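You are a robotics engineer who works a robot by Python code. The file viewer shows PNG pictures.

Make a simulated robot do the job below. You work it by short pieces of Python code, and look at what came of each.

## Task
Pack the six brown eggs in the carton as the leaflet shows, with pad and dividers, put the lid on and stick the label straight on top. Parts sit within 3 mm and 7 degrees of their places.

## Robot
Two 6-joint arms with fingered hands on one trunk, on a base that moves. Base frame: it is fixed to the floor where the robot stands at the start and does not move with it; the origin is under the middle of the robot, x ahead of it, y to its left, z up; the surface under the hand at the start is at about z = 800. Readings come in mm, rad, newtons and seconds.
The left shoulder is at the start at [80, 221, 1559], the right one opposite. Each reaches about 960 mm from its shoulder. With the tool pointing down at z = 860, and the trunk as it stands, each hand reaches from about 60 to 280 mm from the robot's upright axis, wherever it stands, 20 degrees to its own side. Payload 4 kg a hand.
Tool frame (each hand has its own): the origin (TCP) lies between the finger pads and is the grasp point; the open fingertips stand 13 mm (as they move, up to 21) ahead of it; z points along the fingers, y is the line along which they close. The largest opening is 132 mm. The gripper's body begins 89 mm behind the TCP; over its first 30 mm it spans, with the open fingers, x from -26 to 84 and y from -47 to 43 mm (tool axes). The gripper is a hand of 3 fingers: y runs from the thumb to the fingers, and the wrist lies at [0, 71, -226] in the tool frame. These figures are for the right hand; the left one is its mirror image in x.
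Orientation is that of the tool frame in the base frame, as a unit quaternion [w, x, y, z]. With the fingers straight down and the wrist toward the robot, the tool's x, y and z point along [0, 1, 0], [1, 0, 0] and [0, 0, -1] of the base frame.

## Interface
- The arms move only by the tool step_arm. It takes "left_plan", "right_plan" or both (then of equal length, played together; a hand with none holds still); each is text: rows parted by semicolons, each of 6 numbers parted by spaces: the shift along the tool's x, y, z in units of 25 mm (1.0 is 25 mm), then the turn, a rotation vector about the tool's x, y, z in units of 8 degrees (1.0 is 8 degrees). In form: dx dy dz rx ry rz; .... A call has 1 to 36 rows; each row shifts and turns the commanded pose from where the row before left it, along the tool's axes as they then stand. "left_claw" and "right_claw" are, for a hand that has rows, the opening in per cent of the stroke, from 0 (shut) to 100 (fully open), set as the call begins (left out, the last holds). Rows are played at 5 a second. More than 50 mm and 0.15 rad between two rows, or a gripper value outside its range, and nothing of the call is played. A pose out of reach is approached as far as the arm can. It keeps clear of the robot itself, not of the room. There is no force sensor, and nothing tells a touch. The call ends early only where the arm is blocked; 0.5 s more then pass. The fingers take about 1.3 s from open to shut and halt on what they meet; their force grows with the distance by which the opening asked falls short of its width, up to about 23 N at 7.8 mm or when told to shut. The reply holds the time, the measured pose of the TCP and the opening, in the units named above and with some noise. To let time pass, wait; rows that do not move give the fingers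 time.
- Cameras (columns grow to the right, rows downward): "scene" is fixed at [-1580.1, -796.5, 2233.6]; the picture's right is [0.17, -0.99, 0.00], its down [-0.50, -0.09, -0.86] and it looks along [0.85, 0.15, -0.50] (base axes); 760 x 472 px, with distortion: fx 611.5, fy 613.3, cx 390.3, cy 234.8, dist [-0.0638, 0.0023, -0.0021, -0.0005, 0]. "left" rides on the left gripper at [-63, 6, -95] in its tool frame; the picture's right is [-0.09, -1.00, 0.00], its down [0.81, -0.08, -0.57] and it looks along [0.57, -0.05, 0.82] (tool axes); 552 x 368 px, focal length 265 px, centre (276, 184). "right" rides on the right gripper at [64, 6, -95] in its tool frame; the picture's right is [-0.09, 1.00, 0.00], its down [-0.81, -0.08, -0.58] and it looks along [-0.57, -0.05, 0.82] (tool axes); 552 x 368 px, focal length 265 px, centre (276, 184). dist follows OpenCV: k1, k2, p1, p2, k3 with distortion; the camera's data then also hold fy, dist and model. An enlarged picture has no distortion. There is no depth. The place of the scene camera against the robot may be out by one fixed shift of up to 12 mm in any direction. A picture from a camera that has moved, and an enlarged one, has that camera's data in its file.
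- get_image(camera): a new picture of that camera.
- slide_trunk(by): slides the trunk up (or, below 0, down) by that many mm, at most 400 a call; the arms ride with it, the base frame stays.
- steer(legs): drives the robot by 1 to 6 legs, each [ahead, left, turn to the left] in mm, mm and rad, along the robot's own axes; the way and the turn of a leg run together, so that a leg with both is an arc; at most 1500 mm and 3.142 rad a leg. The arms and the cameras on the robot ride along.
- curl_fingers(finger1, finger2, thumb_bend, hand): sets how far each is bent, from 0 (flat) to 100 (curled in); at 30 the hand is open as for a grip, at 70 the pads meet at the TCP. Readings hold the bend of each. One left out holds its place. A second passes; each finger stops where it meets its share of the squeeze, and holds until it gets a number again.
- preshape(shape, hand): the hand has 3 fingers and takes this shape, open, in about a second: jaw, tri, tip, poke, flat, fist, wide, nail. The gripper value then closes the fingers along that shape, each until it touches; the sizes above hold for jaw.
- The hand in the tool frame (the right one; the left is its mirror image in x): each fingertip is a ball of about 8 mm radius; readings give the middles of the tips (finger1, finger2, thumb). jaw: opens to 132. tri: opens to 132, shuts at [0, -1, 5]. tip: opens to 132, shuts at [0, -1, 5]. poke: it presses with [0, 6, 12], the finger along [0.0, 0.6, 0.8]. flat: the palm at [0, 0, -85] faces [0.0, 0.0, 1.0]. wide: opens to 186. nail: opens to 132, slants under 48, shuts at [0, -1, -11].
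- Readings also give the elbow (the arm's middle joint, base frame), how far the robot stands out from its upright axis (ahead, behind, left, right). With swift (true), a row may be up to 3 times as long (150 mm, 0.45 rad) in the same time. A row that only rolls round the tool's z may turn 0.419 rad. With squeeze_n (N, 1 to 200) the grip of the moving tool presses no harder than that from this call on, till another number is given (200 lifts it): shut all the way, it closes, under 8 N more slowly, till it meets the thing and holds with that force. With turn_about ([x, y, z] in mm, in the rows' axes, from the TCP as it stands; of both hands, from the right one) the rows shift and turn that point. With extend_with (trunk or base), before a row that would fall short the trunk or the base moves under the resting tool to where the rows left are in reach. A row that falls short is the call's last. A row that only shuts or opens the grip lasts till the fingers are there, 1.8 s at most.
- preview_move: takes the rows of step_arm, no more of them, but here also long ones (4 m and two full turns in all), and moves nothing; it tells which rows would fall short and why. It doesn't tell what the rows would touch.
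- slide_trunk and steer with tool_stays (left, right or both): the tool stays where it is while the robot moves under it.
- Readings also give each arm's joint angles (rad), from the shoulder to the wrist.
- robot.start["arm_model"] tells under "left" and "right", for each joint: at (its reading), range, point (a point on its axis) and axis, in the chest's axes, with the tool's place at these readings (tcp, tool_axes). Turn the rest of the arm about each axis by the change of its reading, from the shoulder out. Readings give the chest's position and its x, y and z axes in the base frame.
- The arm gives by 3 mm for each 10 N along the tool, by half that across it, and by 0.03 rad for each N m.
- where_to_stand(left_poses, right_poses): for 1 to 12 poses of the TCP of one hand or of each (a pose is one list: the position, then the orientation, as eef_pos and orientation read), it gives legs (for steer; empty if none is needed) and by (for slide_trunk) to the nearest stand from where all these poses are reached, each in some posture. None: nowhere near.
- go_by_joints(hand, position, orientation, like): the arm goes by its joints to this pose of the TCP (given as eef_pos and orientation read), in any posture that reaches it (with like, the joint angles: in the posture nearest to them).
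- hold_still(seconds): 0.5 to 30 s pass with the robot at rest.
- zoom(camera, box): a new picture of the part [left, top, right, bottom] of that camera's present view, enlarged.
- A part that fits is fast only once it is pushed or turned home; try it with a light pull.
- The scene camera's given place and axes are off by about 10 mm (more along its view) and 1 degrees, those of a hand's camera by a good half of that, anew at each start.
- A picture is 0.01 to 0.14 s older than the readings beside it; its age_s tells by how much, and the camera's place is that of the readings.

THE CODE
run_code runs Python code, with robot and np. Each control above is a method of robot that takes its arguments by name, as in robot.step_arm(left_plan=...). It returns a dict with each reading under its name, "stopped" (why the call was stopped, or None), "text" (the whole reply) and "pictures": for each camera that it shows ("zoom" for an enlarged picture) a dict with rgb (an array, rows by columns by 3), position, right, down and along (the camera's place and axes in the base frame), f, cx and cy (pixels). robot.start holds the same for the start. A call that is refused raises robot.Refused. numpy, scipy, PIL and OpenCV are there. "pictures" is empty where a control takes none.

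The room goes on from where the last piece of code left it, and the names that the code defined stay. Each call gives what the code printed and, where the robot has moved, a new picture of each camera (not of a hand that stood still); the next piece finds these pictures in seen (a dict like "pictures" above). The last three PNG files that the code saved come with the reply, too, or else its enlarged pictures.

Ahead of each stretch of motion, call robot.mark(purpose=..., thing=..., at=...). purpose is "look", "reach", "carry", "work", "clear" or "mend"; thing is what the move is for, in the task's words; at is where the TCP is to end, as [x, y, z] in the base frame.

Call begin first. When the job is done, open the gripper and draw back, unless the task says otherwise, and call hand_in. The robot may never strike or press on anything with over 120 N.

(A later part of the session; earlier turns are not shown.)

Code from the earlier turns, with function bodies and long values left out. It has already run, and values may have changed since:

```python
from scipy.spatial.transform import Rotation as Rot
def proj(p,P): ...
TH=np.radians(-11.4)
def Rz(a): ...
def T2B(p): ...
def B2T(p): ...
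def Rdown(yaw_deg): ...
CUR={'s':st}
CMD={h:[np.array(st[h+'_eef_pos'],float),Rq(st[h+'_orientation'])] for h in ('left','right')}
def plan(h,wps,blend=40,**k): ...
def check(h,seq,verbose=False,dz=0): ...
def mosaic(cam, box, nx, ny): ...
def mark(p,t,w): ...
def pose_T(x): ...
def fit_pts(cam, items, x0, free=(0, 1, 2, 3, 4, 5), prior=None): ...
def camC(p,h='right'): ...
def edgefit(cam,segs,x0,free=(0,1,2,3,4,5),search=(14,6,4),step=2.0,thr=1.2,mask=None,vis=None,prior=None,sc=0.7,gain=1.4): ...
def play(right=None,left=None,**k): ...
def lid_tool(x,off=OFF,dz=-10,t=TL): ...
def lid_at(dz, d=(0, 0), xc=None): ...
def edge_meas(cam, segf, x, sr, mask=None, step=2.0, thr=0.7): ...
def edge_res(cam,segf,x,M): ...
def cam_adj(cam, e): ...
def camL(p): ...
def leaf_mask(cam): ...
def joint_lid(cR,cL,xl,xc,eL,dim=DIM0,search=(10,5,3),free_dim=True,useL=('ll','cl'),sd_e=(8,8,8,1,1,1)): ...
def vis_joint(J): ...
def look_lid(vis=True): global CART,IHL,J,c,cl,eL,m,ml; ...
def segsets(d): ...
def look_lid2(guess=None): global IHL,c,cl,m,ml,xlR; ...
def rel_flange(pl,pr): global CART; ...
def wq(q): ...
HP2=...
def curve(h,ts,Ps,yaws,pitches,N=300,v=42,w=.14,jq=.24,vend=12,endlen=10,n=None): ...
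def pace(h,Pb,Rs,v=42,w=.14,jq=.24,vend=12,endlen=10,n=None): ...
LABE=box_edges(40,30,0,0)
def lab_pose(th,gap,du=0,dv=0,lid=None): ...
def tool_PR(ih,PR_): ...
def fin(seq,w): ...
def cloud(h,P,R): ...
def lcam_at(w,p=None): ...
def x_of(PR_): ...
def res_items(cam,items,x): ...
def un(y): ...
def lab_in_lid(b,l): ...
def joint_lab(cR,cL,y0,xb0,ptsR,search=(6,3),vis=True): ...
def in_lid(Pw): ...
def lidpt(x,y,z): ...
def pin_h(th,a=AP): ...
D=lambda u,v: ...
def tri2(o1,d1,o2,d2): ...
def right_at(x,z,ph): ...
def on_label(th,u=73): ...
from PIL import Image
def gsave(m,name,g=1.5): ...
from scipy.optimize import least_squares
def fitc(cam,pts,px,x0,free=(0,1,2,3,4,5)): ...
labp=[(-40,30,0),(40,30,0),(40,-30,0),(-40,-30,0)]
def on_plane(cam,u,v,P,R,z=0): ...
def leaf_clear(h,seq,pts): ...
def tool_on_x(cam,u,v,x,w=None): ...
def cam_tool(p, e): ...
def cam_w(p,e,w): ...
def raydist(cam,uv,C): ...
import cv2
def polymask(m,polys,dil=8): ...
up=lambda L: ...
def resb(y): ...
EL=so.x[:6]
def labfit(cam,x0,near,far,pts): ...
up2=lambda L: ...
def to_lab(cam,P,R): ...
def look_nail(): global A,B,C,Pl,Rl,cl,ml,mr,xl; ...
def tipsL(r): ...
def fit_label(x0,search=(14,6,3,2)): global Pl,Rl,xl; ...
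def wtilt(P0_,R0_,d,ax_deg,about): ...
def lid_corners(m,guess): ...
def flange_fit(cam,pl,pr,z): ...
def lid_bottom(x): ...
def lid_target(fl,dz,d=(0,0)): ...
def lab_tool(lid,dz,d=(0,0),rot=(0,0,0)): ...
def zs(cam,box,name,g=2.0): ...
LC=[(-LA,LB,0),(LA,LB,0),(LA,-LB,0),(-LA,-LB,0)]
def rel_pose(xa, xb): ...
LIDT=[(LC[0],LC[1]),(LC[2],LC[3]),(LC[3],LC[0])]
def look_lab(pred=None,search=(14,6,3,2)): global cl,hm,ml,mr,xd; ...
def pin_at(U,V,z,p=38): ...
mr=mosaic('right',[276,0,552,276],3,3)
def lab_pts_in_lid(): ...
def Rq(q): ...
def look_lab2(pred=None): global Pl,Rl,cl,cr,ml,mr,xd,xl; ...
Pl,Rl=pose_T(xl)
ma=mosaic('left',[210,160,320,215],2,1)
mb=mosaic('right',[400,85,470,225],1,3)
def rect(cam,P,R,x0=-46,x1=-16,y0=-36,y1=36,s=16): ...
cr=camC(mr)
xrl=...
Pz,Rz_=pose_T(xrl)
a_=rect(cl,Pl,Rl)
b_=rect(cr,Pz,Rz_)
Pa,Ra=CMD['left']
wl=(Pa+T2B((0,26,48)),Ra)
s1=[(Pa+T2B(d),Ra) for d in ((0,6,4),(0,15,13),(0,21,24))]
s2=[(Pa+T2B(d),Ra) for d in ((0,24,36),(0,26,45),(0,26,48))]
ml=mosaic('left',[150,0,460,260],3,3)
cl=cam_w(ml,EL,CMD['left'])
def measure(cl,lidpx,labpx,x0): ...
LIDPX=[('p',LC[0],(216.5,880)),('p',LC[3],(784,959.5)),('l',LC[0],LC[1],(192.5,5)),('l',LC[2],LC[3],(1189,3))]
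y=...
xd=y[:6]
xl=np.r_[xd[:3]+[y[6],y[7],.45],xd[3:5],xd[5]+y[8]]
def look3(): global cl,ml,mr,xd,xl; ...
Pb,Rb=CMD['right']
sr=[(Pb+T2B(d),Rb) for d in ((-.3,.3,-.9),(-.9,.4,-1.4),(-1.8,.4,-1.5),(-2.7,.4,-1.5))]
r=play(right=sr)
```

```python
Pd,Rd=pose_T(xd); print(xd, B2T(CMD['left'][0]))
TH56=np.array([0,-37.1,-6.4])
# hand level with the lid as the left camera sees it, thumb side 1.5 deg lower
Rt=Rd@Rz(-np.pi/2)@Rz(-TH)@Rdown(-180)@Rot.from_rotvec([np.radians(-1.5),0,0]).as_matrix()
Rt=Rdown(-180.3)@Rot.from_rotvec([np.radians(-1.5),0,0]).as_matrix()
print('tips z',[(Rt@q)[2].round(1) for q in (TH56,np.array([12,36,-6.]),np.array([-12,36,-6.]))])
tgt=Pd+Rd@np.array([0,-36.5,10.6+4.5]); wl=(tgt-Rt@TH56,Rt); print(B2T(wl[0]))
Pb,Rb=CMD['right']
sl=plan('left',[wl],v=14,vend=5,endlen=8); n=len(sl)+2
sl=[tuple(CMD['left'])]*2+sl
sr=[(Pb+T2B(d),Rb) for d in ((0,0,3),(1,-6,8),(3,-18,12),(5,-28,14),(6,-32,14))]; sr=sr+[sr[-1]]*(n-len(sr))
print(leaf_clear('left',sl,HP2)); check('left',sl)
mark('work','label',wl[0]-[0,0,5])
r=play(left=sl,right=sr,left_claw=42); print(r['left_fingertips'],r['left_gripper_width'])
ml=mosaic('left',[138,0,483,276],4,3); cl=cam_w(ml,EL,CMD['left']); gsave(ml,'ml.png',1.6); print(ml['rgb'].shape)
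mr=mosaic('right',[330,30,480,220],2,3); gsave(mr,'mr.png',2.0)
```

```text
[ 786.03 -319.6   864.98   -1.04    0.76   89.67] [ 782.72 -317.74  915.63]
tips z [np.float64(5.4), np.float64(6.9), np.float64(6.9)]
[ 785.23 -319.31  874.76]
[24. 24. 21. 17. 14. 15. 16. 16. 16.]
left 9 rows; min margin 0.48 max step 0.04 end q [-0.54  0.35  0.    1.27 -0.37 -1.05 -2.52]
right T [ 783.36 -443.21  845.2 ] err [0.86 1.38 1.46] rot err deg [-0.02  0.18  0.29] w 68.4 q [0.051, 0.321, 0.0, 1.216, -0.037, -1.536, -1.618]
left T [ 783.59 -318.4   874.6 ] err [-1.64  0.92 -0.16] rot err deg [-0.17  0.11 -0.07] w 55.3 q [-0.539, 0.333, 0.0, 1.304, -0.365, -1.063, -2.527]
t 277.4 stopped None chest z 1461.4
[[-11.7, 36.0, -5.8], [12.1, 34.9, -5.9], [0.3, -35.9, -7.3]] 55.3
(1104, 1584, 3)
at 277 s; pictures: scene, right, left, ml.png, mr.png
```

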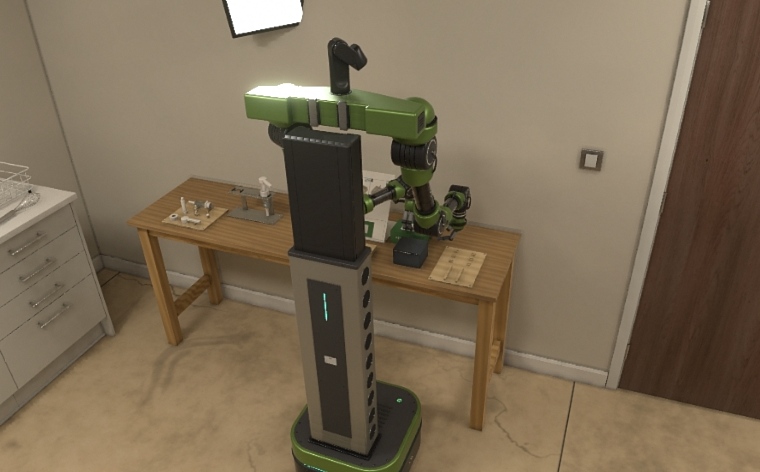

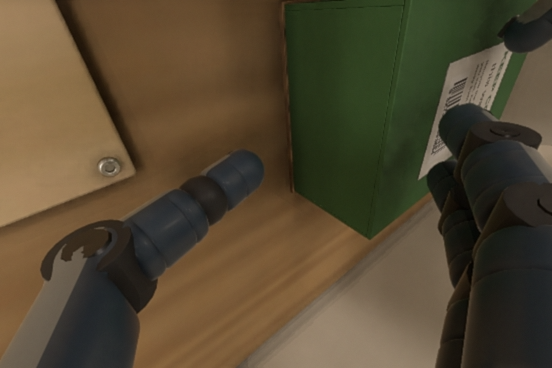

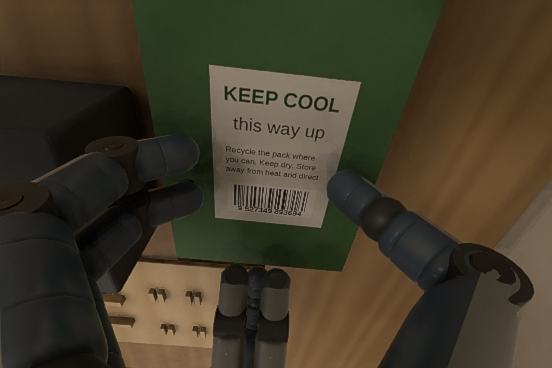

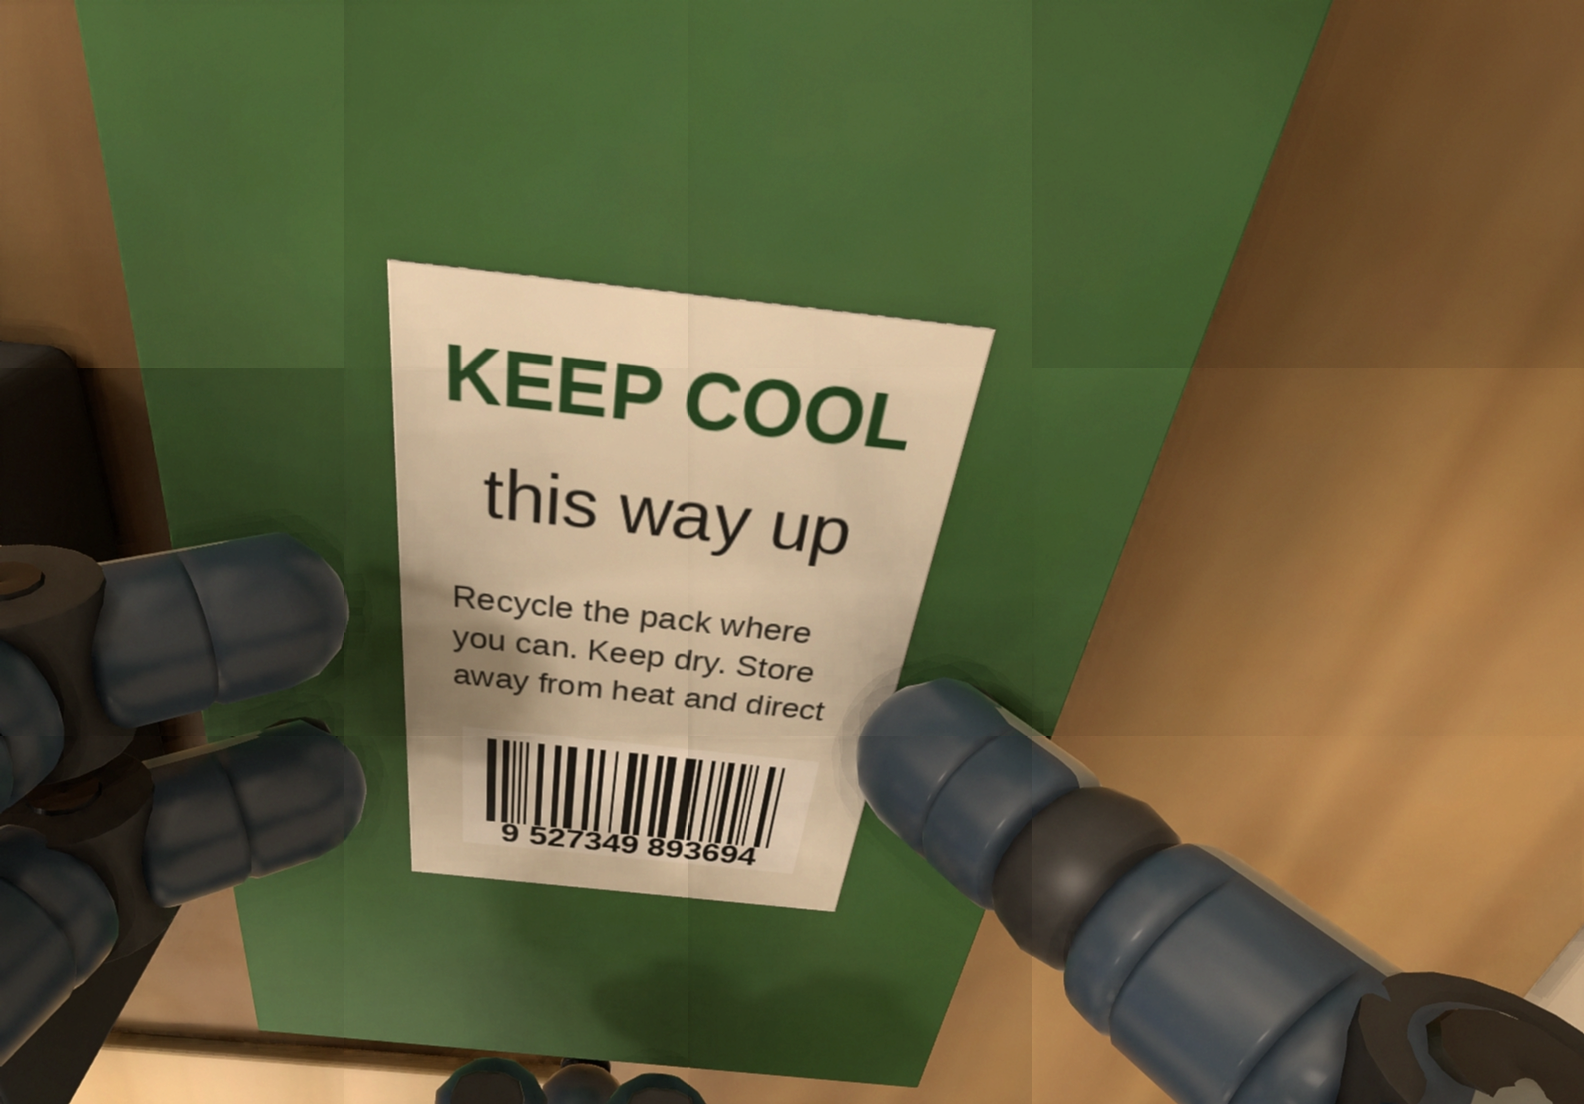

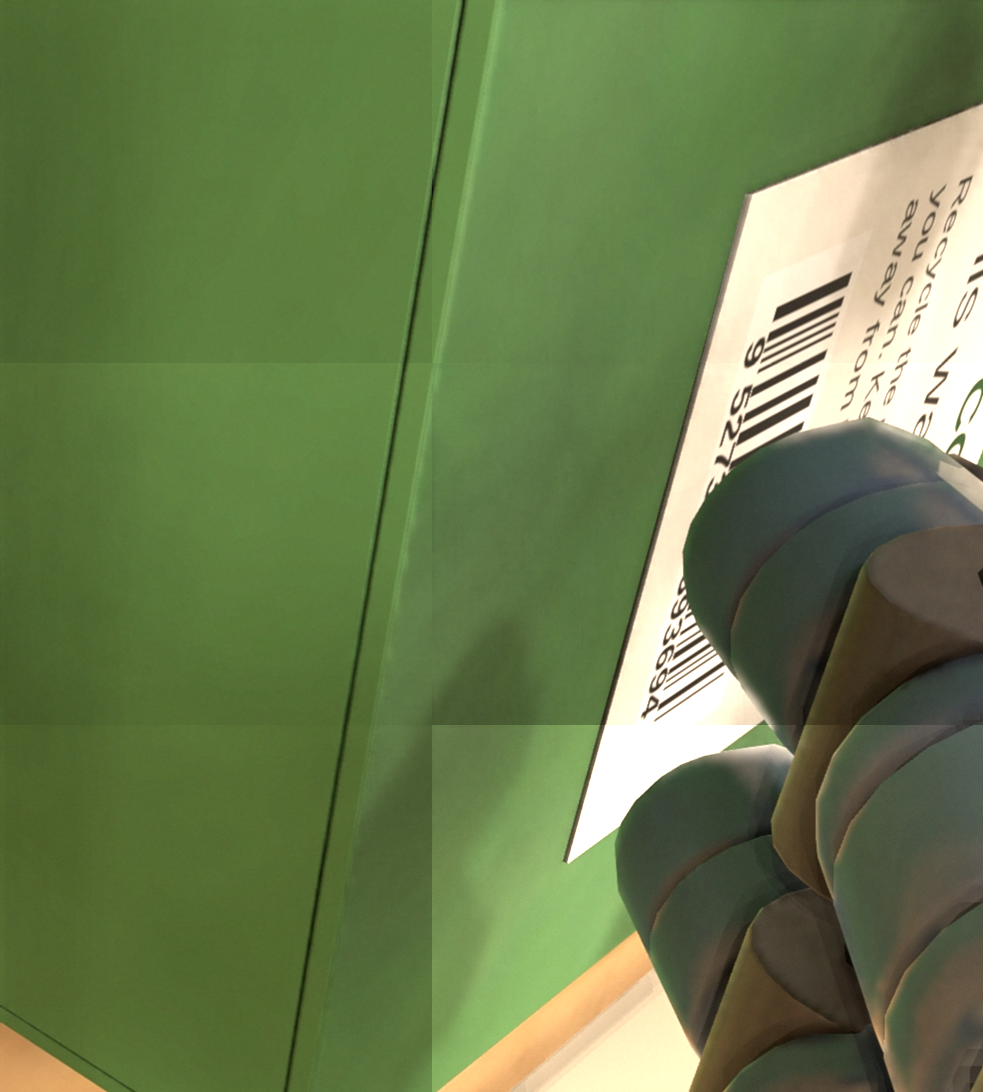

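```python
y=measure(cl,[('p',LC[0],(259,1029.5)),('p',LC[3],(919,1087)),('l',LC[0],LC[1],(77,3)),('l',LC[2],LC[3],(1330,3))],[('p',labp[0],(411.5,871)),('p',labp[1],(387,259.5)),('p',labp[2],(995.5,329)),('p',labp[3],(835,912))],xd)
xd=y[:6]; xl=np.r_[xd[:3]+[y[6],y[7],.45],xd[3:5],xd[5]+y[8]]
def look4():
    global ml,cl,xl,xd
    ml=mosaic('left',[138,0,483,276],4,3); cl=cam_w(ml,EL,CMD['left'])
    hm_=polymask(ml,[[(850,665),(1000,665),(1584,1000),(1584,1104),(1100,1104),(850,800)],[(0,520),(350,520),(375,860),(0,1104)],[(430,1040),(720,1040),(720,1104),(430,1104)]],6)
    xl=edgefit(cl,LABE,xl,mask=hm_,search=(40,20,8,4,2),thr=.7); xd=edgefit(cl,LIDT,xd,mask=hm_,search=(24,10,4,2),thr=.7)
    print('label in lid',rel_pose(xl,xd)); Pd,Rd=pose_T(xd)
    print('tips in lid',[(Rd.T@(CMD['left'][0]+CMD['left'][1]@q-Pd)).round(1) for q in tipsL(CUR['s'])])
    im=np.clip(ml['rgb']*1.6,0,255).astype(np.uint8).copy()
    for E_,x_,col in ((LIDT,xd,(255,255,0)),(LABE,xl,(255,0,0))):
        P_,R_=pose_T(x_)
        for a_,b_ in E_:
            for t in np.linspace(0,1,30): cv2.circle(im,tuple(int(round(v)) for v in proj(cl,P_+R_@(np.array(a_)*t+np.array(b_)*(1-t)))),1,col,-1)
    Image.fromarray(im).save('ml.png')
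look4()
ct=cam_tool(ml,EL)
so=least_squares(lambda y:[raydist(ct,u,np.r_[0,y])-9.03 for u in [(945,678),(910,686),(878,705),(860,735),(857,762),(866,800)]],[-37,-6]); print('thumb from picture',so.x,so.fun.round(1))
Pd,Rd=pose_T(xd); print(Rd.T@(CMD['left'][0]+CMD['left'][1]@np.r_[0,so.x]-Pd))
```

```text
label off (U,V,yaw) [ 2.53 -0.51 -0.31] rms 0.80
edgefit [ 789.18 -316.99  865.15   -1.15    0.64   89.47] n 117 of 140 med px 0.06
edgefit [ 786.63 -317.29  864.26   -1.08    0.66   89.73] n 102 of 209 med px 0.07
label in lid [ 2.56  0.29  0.88 -0.04 -0.06 -0.26]
tips in lid [array([ 9.3, 37.1, 17.6]), array([-14.4,  36. ,  17.2]), array([ -2.7, -34.8,  16.7])]
thumb from picture [-36.36  -5.78] [ 0.1 -0.2  0.1  0.  -0.1  0.1]
[ -2.35 -35.18  15.12]
at 277 s; pictures: ml.png
```

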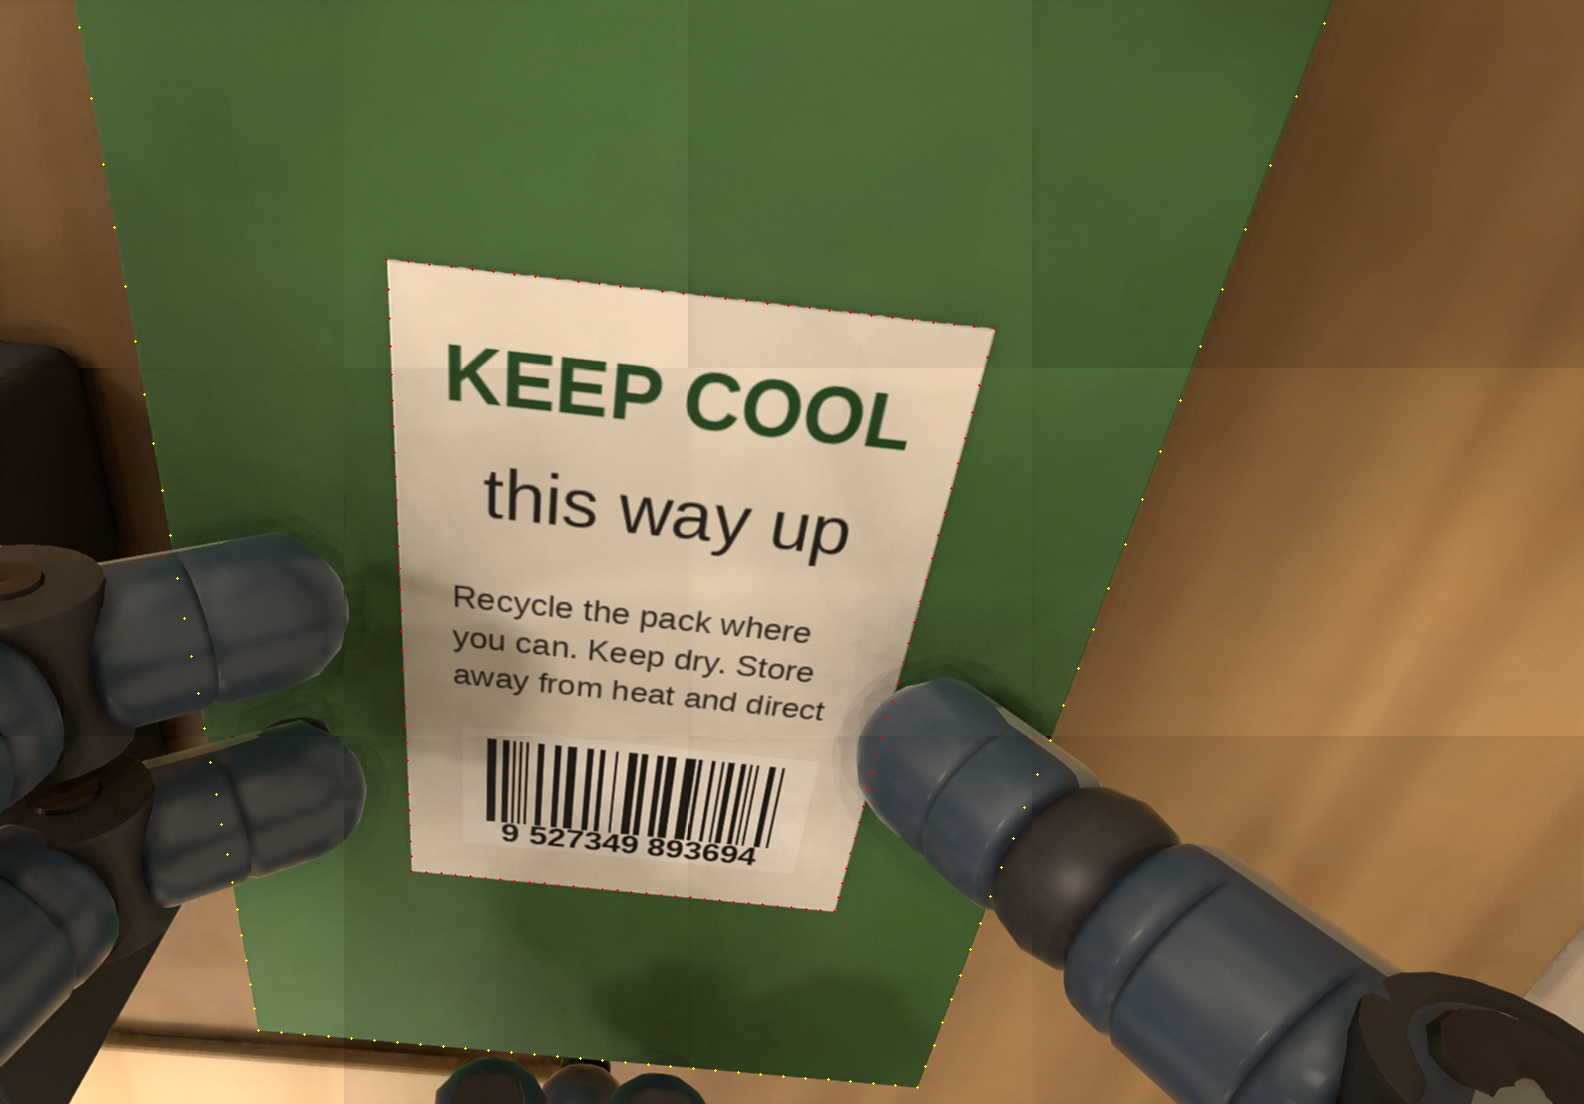

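```python
Pa,Ra=CMD['left']
sl=[(Pa+T2B(d),Ra) for d in ((1.2,1.2,-2.5),(1.5,2,-5.2),(1,2,-6.5),(-.5,2,-6.6),(-2,2,-6.6),(-3.5,2,-6.6))]
mark('work','label',sl[-1])
r=play(left=sl); print(r['left_fingertips'],r['left_gripper_width'])
look4()
```

```text
left T [ 781.57 -316.97  869.8 ] err [-0.16  0.34  1.64] rot err deg [-0.2 -0.3  0.1] w 55.3 q [-0.539, 0.323, 0.0, 1.302, -0.372, -1.044, -2.522]
t 279.1 stopped None chest z 1461.4
[[-11.7, 36.0, -5.8], [12.2, 36.0, -5.7], [-0.2, -37.0, -6.5]] 55.3
edgefit [ 787.23 -317.25  863.97   -0.79    0.96   89.5 ] n 113 of 140 med px 0.04
edgefit [ 784.93 -321.22  863.21   -0.26    1.42   89.76] n 90 of 209 med px 0.08
label in lid [ 2.27  3.96  0.87 -0.04 -0.63 -0.27]
tips in lid [array([15.4, 39.2, 11.5]), array([-8.5, 39.2, 10.9]), array([  3.8, -33.8,  11. ])]
at 279 s; pictures: scene, left, ml.png
```

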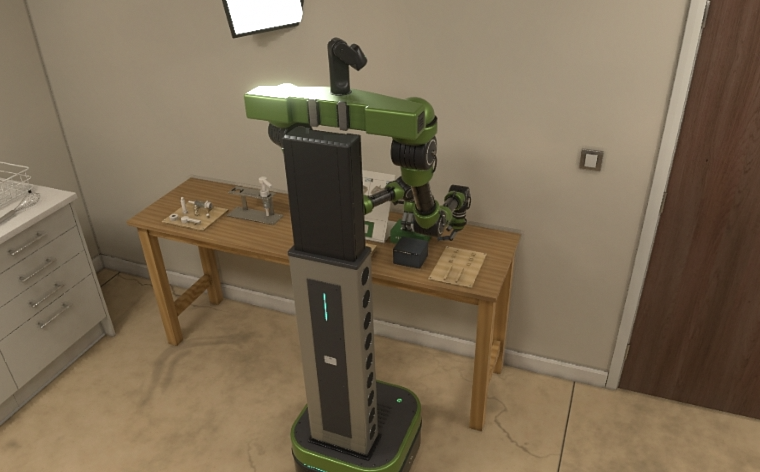

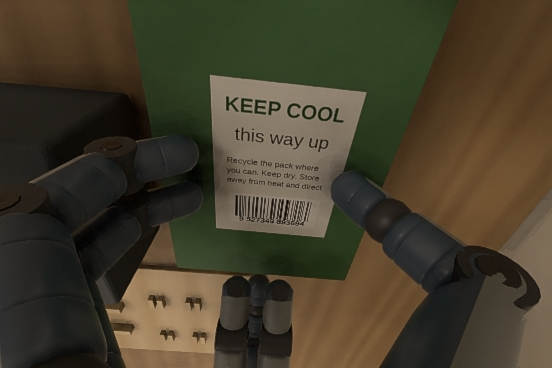

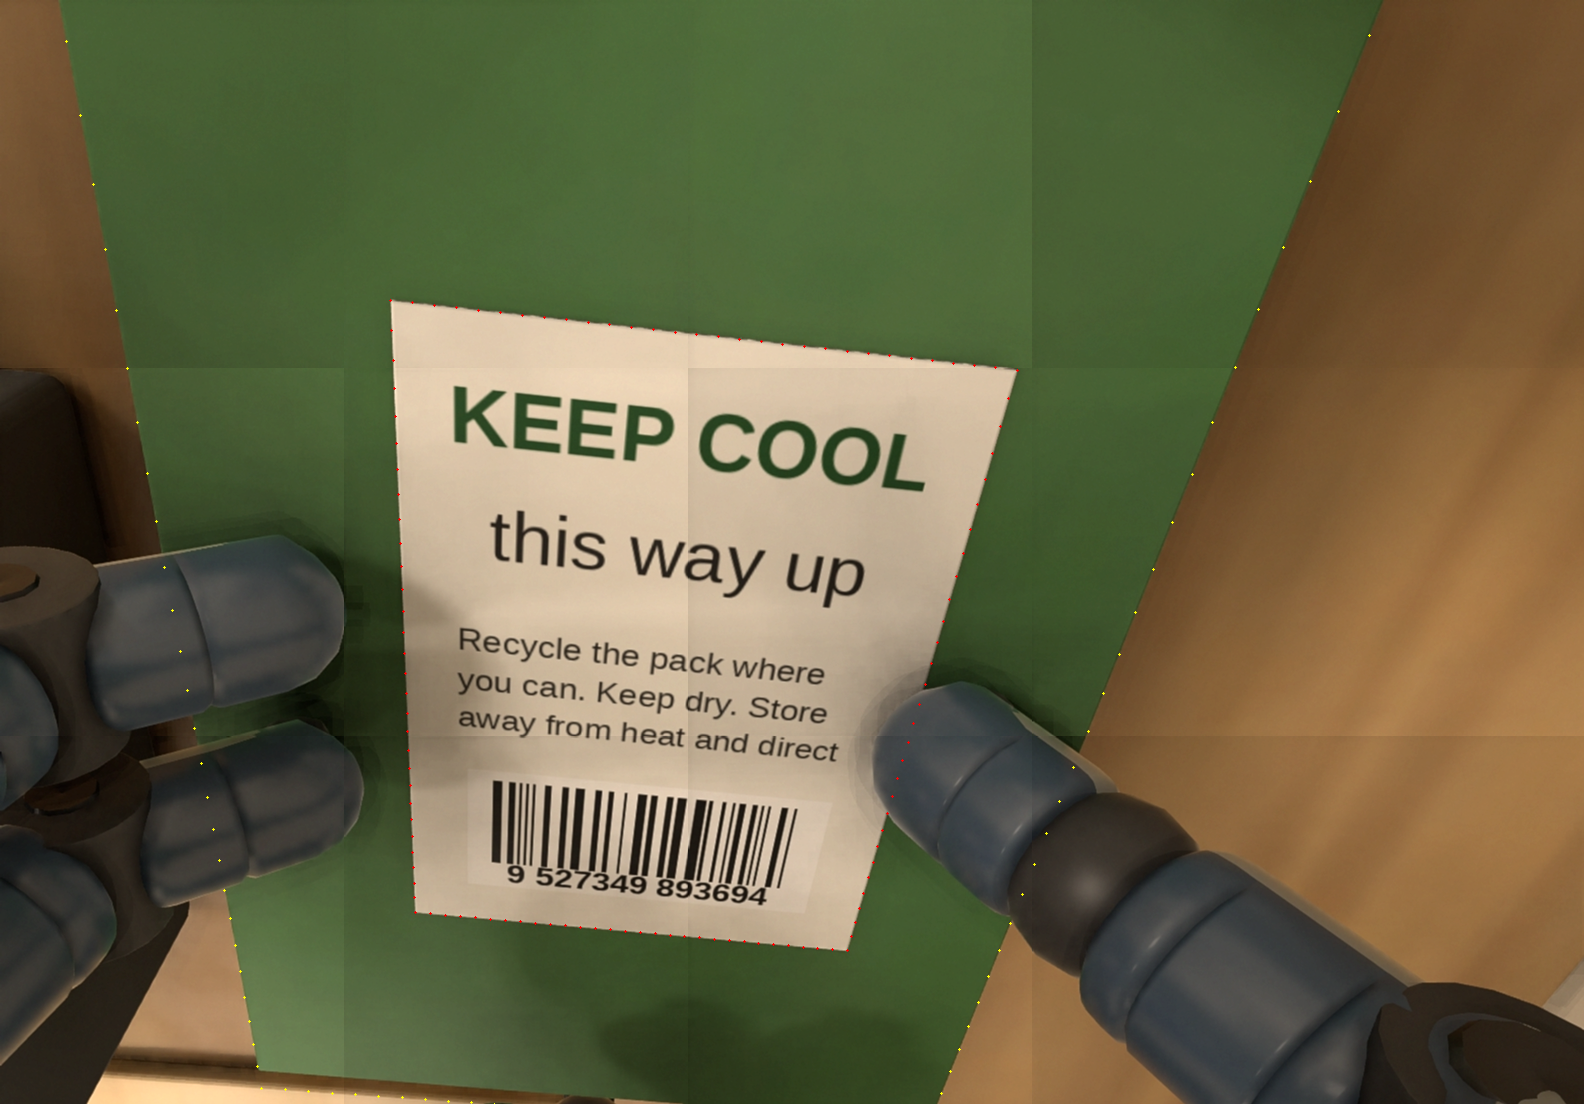

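```python
MRa=mr
mr=mosaic('right',[330,30,480,220],2,3)
d=np.abs(mr['rgb'].astype(float)-MRa['rgb']).mean(2)
Image.fromarray(np.hstack([np.clip(mr['rgb']*1.9,0,255).astype(np.uint8),np.dstack([np.clip(d*6,0,255).astype(np.uint8)]*3)])).save('mr.png')
def look5(prt=True):
    global ml,cl,xl,xd
    ml=mosaic('left',[138,20,483,296],4,3); cl=cam_w(ml,EL,CMD['left'])
    hm_=polymask(ml,[[(850,585),(1000,585),(1584,920),(1584,1104),(1100,1104),(850,740)],[(0,440),(350,440),(375,780),(0,1024)],[(430,990),(730,990),(730,1104),(430,1104)]],6)
    xl=edgefit(cl,LABE,xl,mask=hm_,search=(30,14,6,3,2),thr=.7)
    P_,R_=pose_T(xl); g=np.r_[xl[:3]-[2,0.2,0.8],xl[3:5],xl[5]+.25]
    xd=edgefit(cl,LIDT,g,mask=hm_,search=(16,7,4,2),thr=.7)
    print('label in lid',rel_pose(xl,xd)); Pd,Rd=pose_T(xd)
    print('tips in lid',[(Rd.T@(CMD['left'][0]+CMD['left'][1]@q-Pd)).round(1) for q in tipsL(CUR['s'])])
    im=np.clip(ml['rgb']*1.6,0,255).astype(np.uint8).copy()
    for E_,x_,col in ((LIDT,xd,(255,255,0)),(LABE,xl,(255,0,0))):
        P_,R_=pose_T(x_)
        for a_,b_ in E_:
            for t in np.linspace(0,1,30): cv2.circle(im,tuple(int(round(v)) for v in proj(cl,P_+R_@(np.array(a_)*t+np.array(b_)*(1-t)))),1,col,-1)
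    Image.fromarray(im).save('ml.png')
look5()
fa=mosaic('right',[270,0,330,210],1,3); gsave(fa,'a.png',2.2)
```

```text
edgefit [ 787.23 -317.25  863.97   -0.79    0.96   89.5 ] n 112 of 140 med px 0.04
edgefit [ 784.67 -317.56  863.11   -0.71    0.98   89.77] n 90 of 209 med px 0.06
label in lid [ 2.56  0.31  0.88 -0.04 -0.06 -0.27]
tips in lid [array([11.8, 38.8, 11.9]), array([-12.1,  38.8,  11.4]), array([  0.2, -34.2,  10.7])]
at 279 s; pictures: mr.png, ml.png, a.png
```

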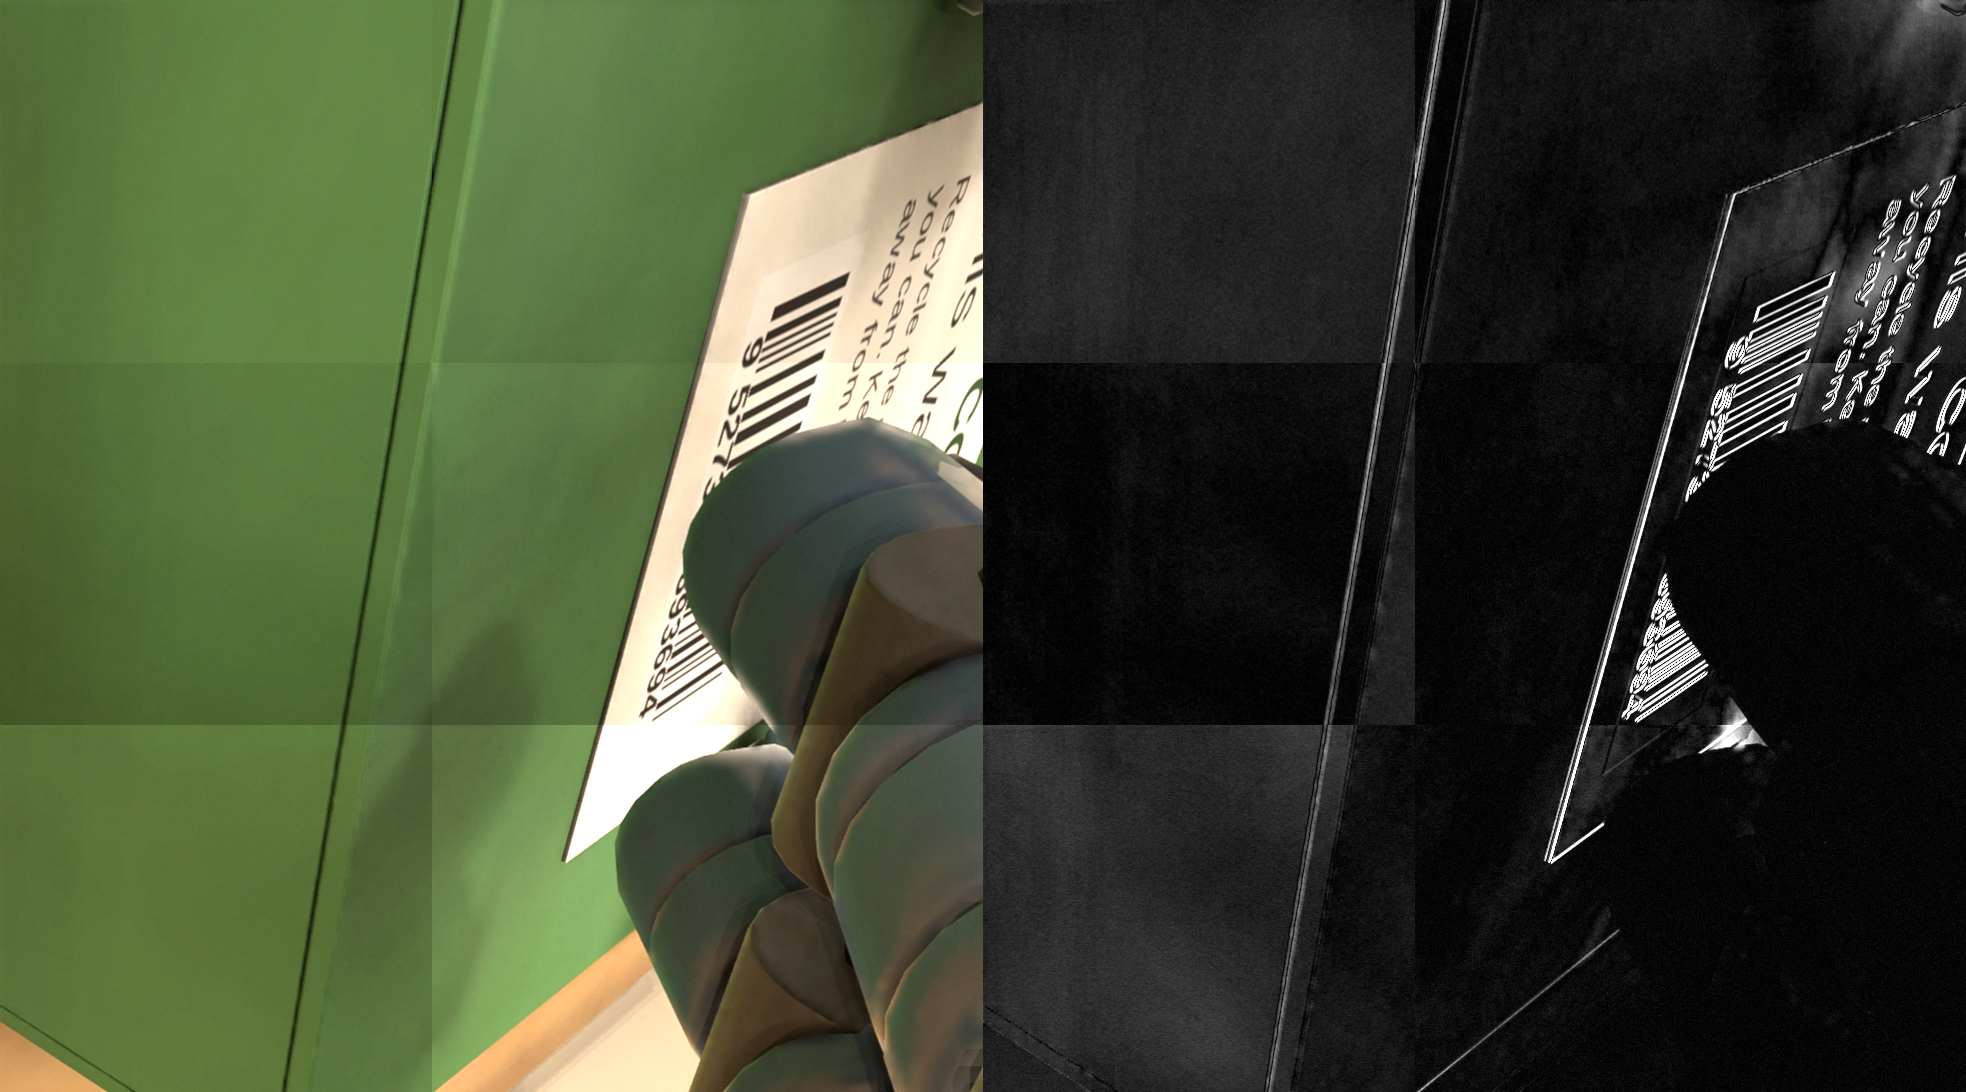

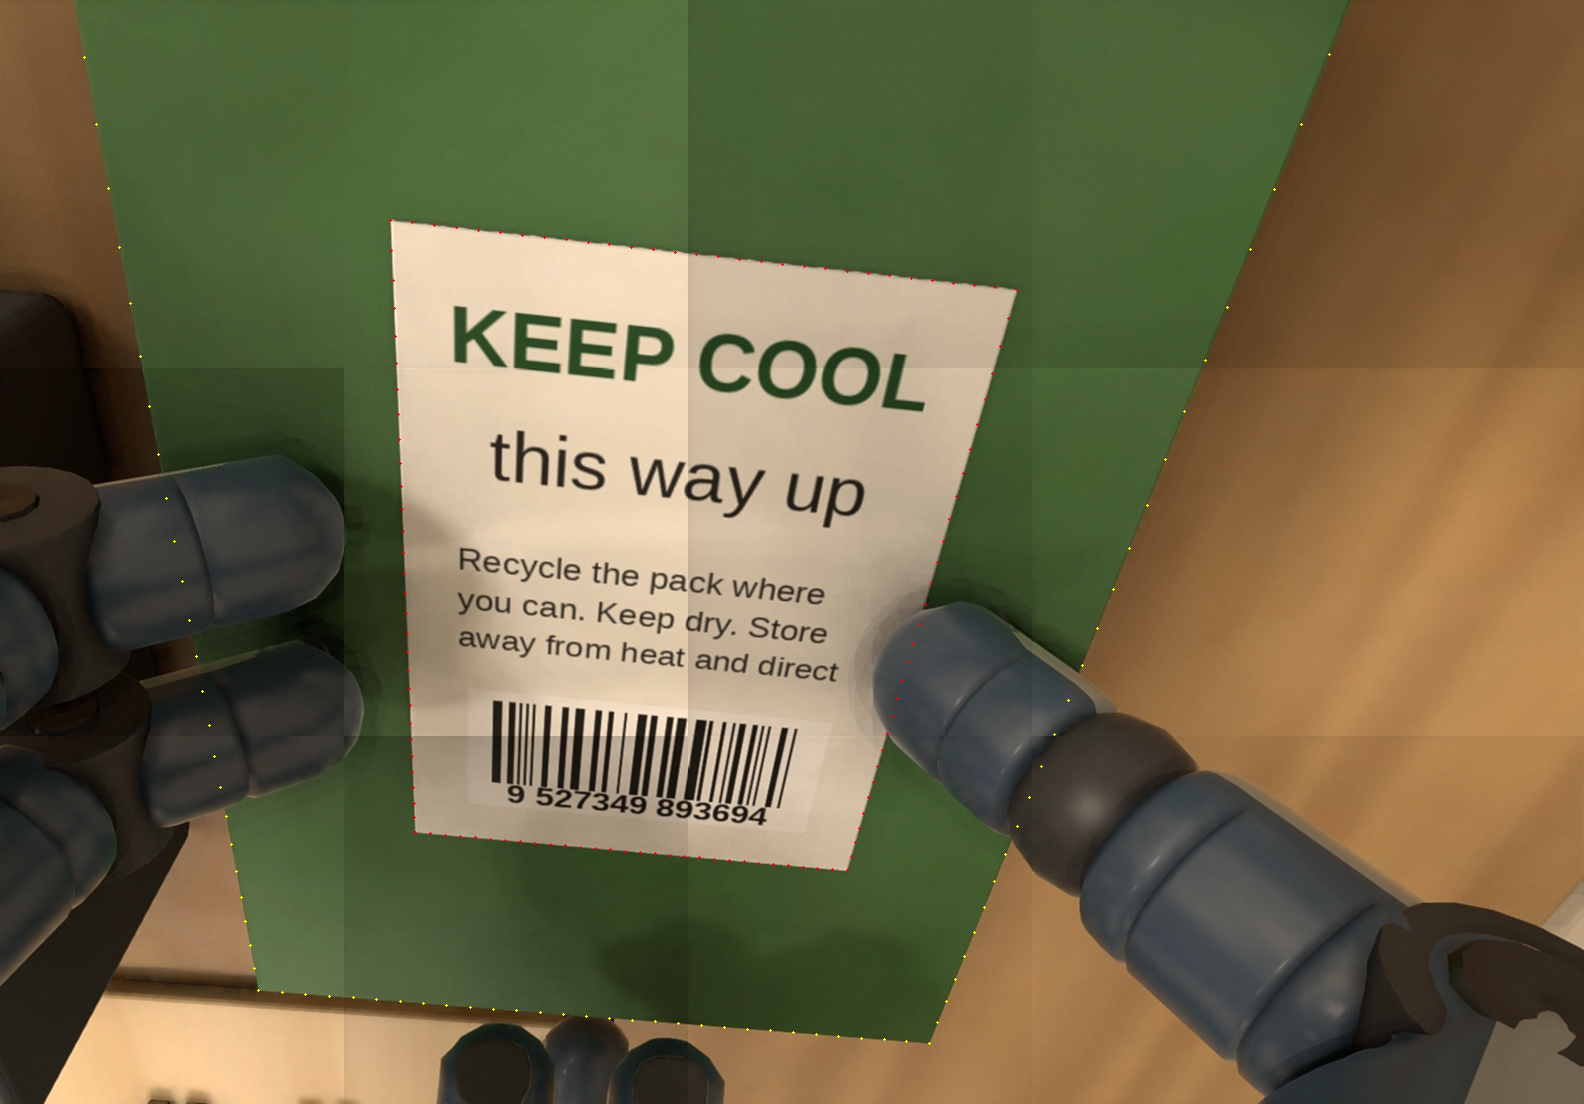

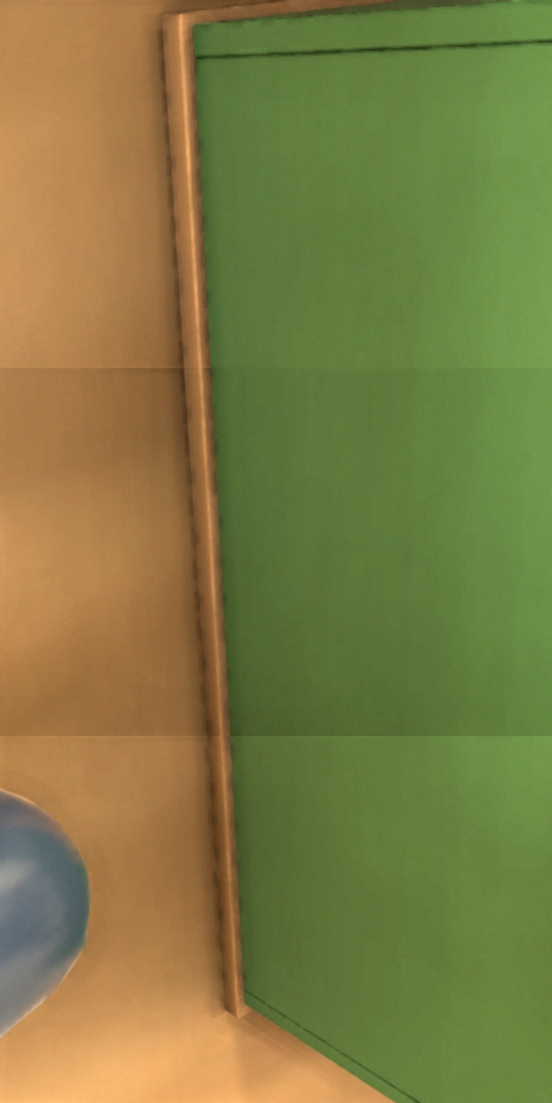

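```python
Pa,Ra=CMD['left']
sl=[(Pa+T2B(d),Ra) for d in ((-1.3,0,.4),(-2.7,0,.5),(-4,0,.5))]
r=play(left=sl); print(r['left_fingertips'],r['left_gripper_width'])
look5()
MRa=mr; mr=mosaic('right',[330,30,480,220],2,3)
d=np.abs(mr['rgb'].astype(float)-MRa['rgb']).mean(2)
Image.fromarray(np.hstack([np.clip(mr['rgb']*1.9,0,255).astype(np.uint8),np.dstack([np.clip(d*6,0,255).astype(np.uint8)]*3)])).save('mr.png')
```

```text
left T [ 778.96 -317.19  868.9 ] err [1.23 0.12 0.24] rot err deg [-0.2 -0.3  0.1] w 55.4 q [-0.543, 0.314, 0.0, 1.314, -0.374, -1.049, -2.519]
t 279.9 stopped None chest z 1461.4
[[-11.7, 36.0, -5.8], [12.2, 36.0, -5.7], [0.0, -37.1, -6.4]] 55.4
edgefit [ 785.69 -317.04  864.58   -0.82    0.93   89.49] n 109 of 140 med px 0.05
edgefit [ 783.16 -317.36  863.7    -0.75    0.93   89.74] n 96 of 209 med px 0.06
label in lid [ 2.52  0.31  0.89 -0.05 -0.05 -0.25]
tips in lid [array([11.5, 41.3, 11.8]), array([-12.4,  41.3,  11.3]), array([ -0.2, -31.8,  10.5])]
at 280 s; pictures: scene, left, ml.png, mr.png
```

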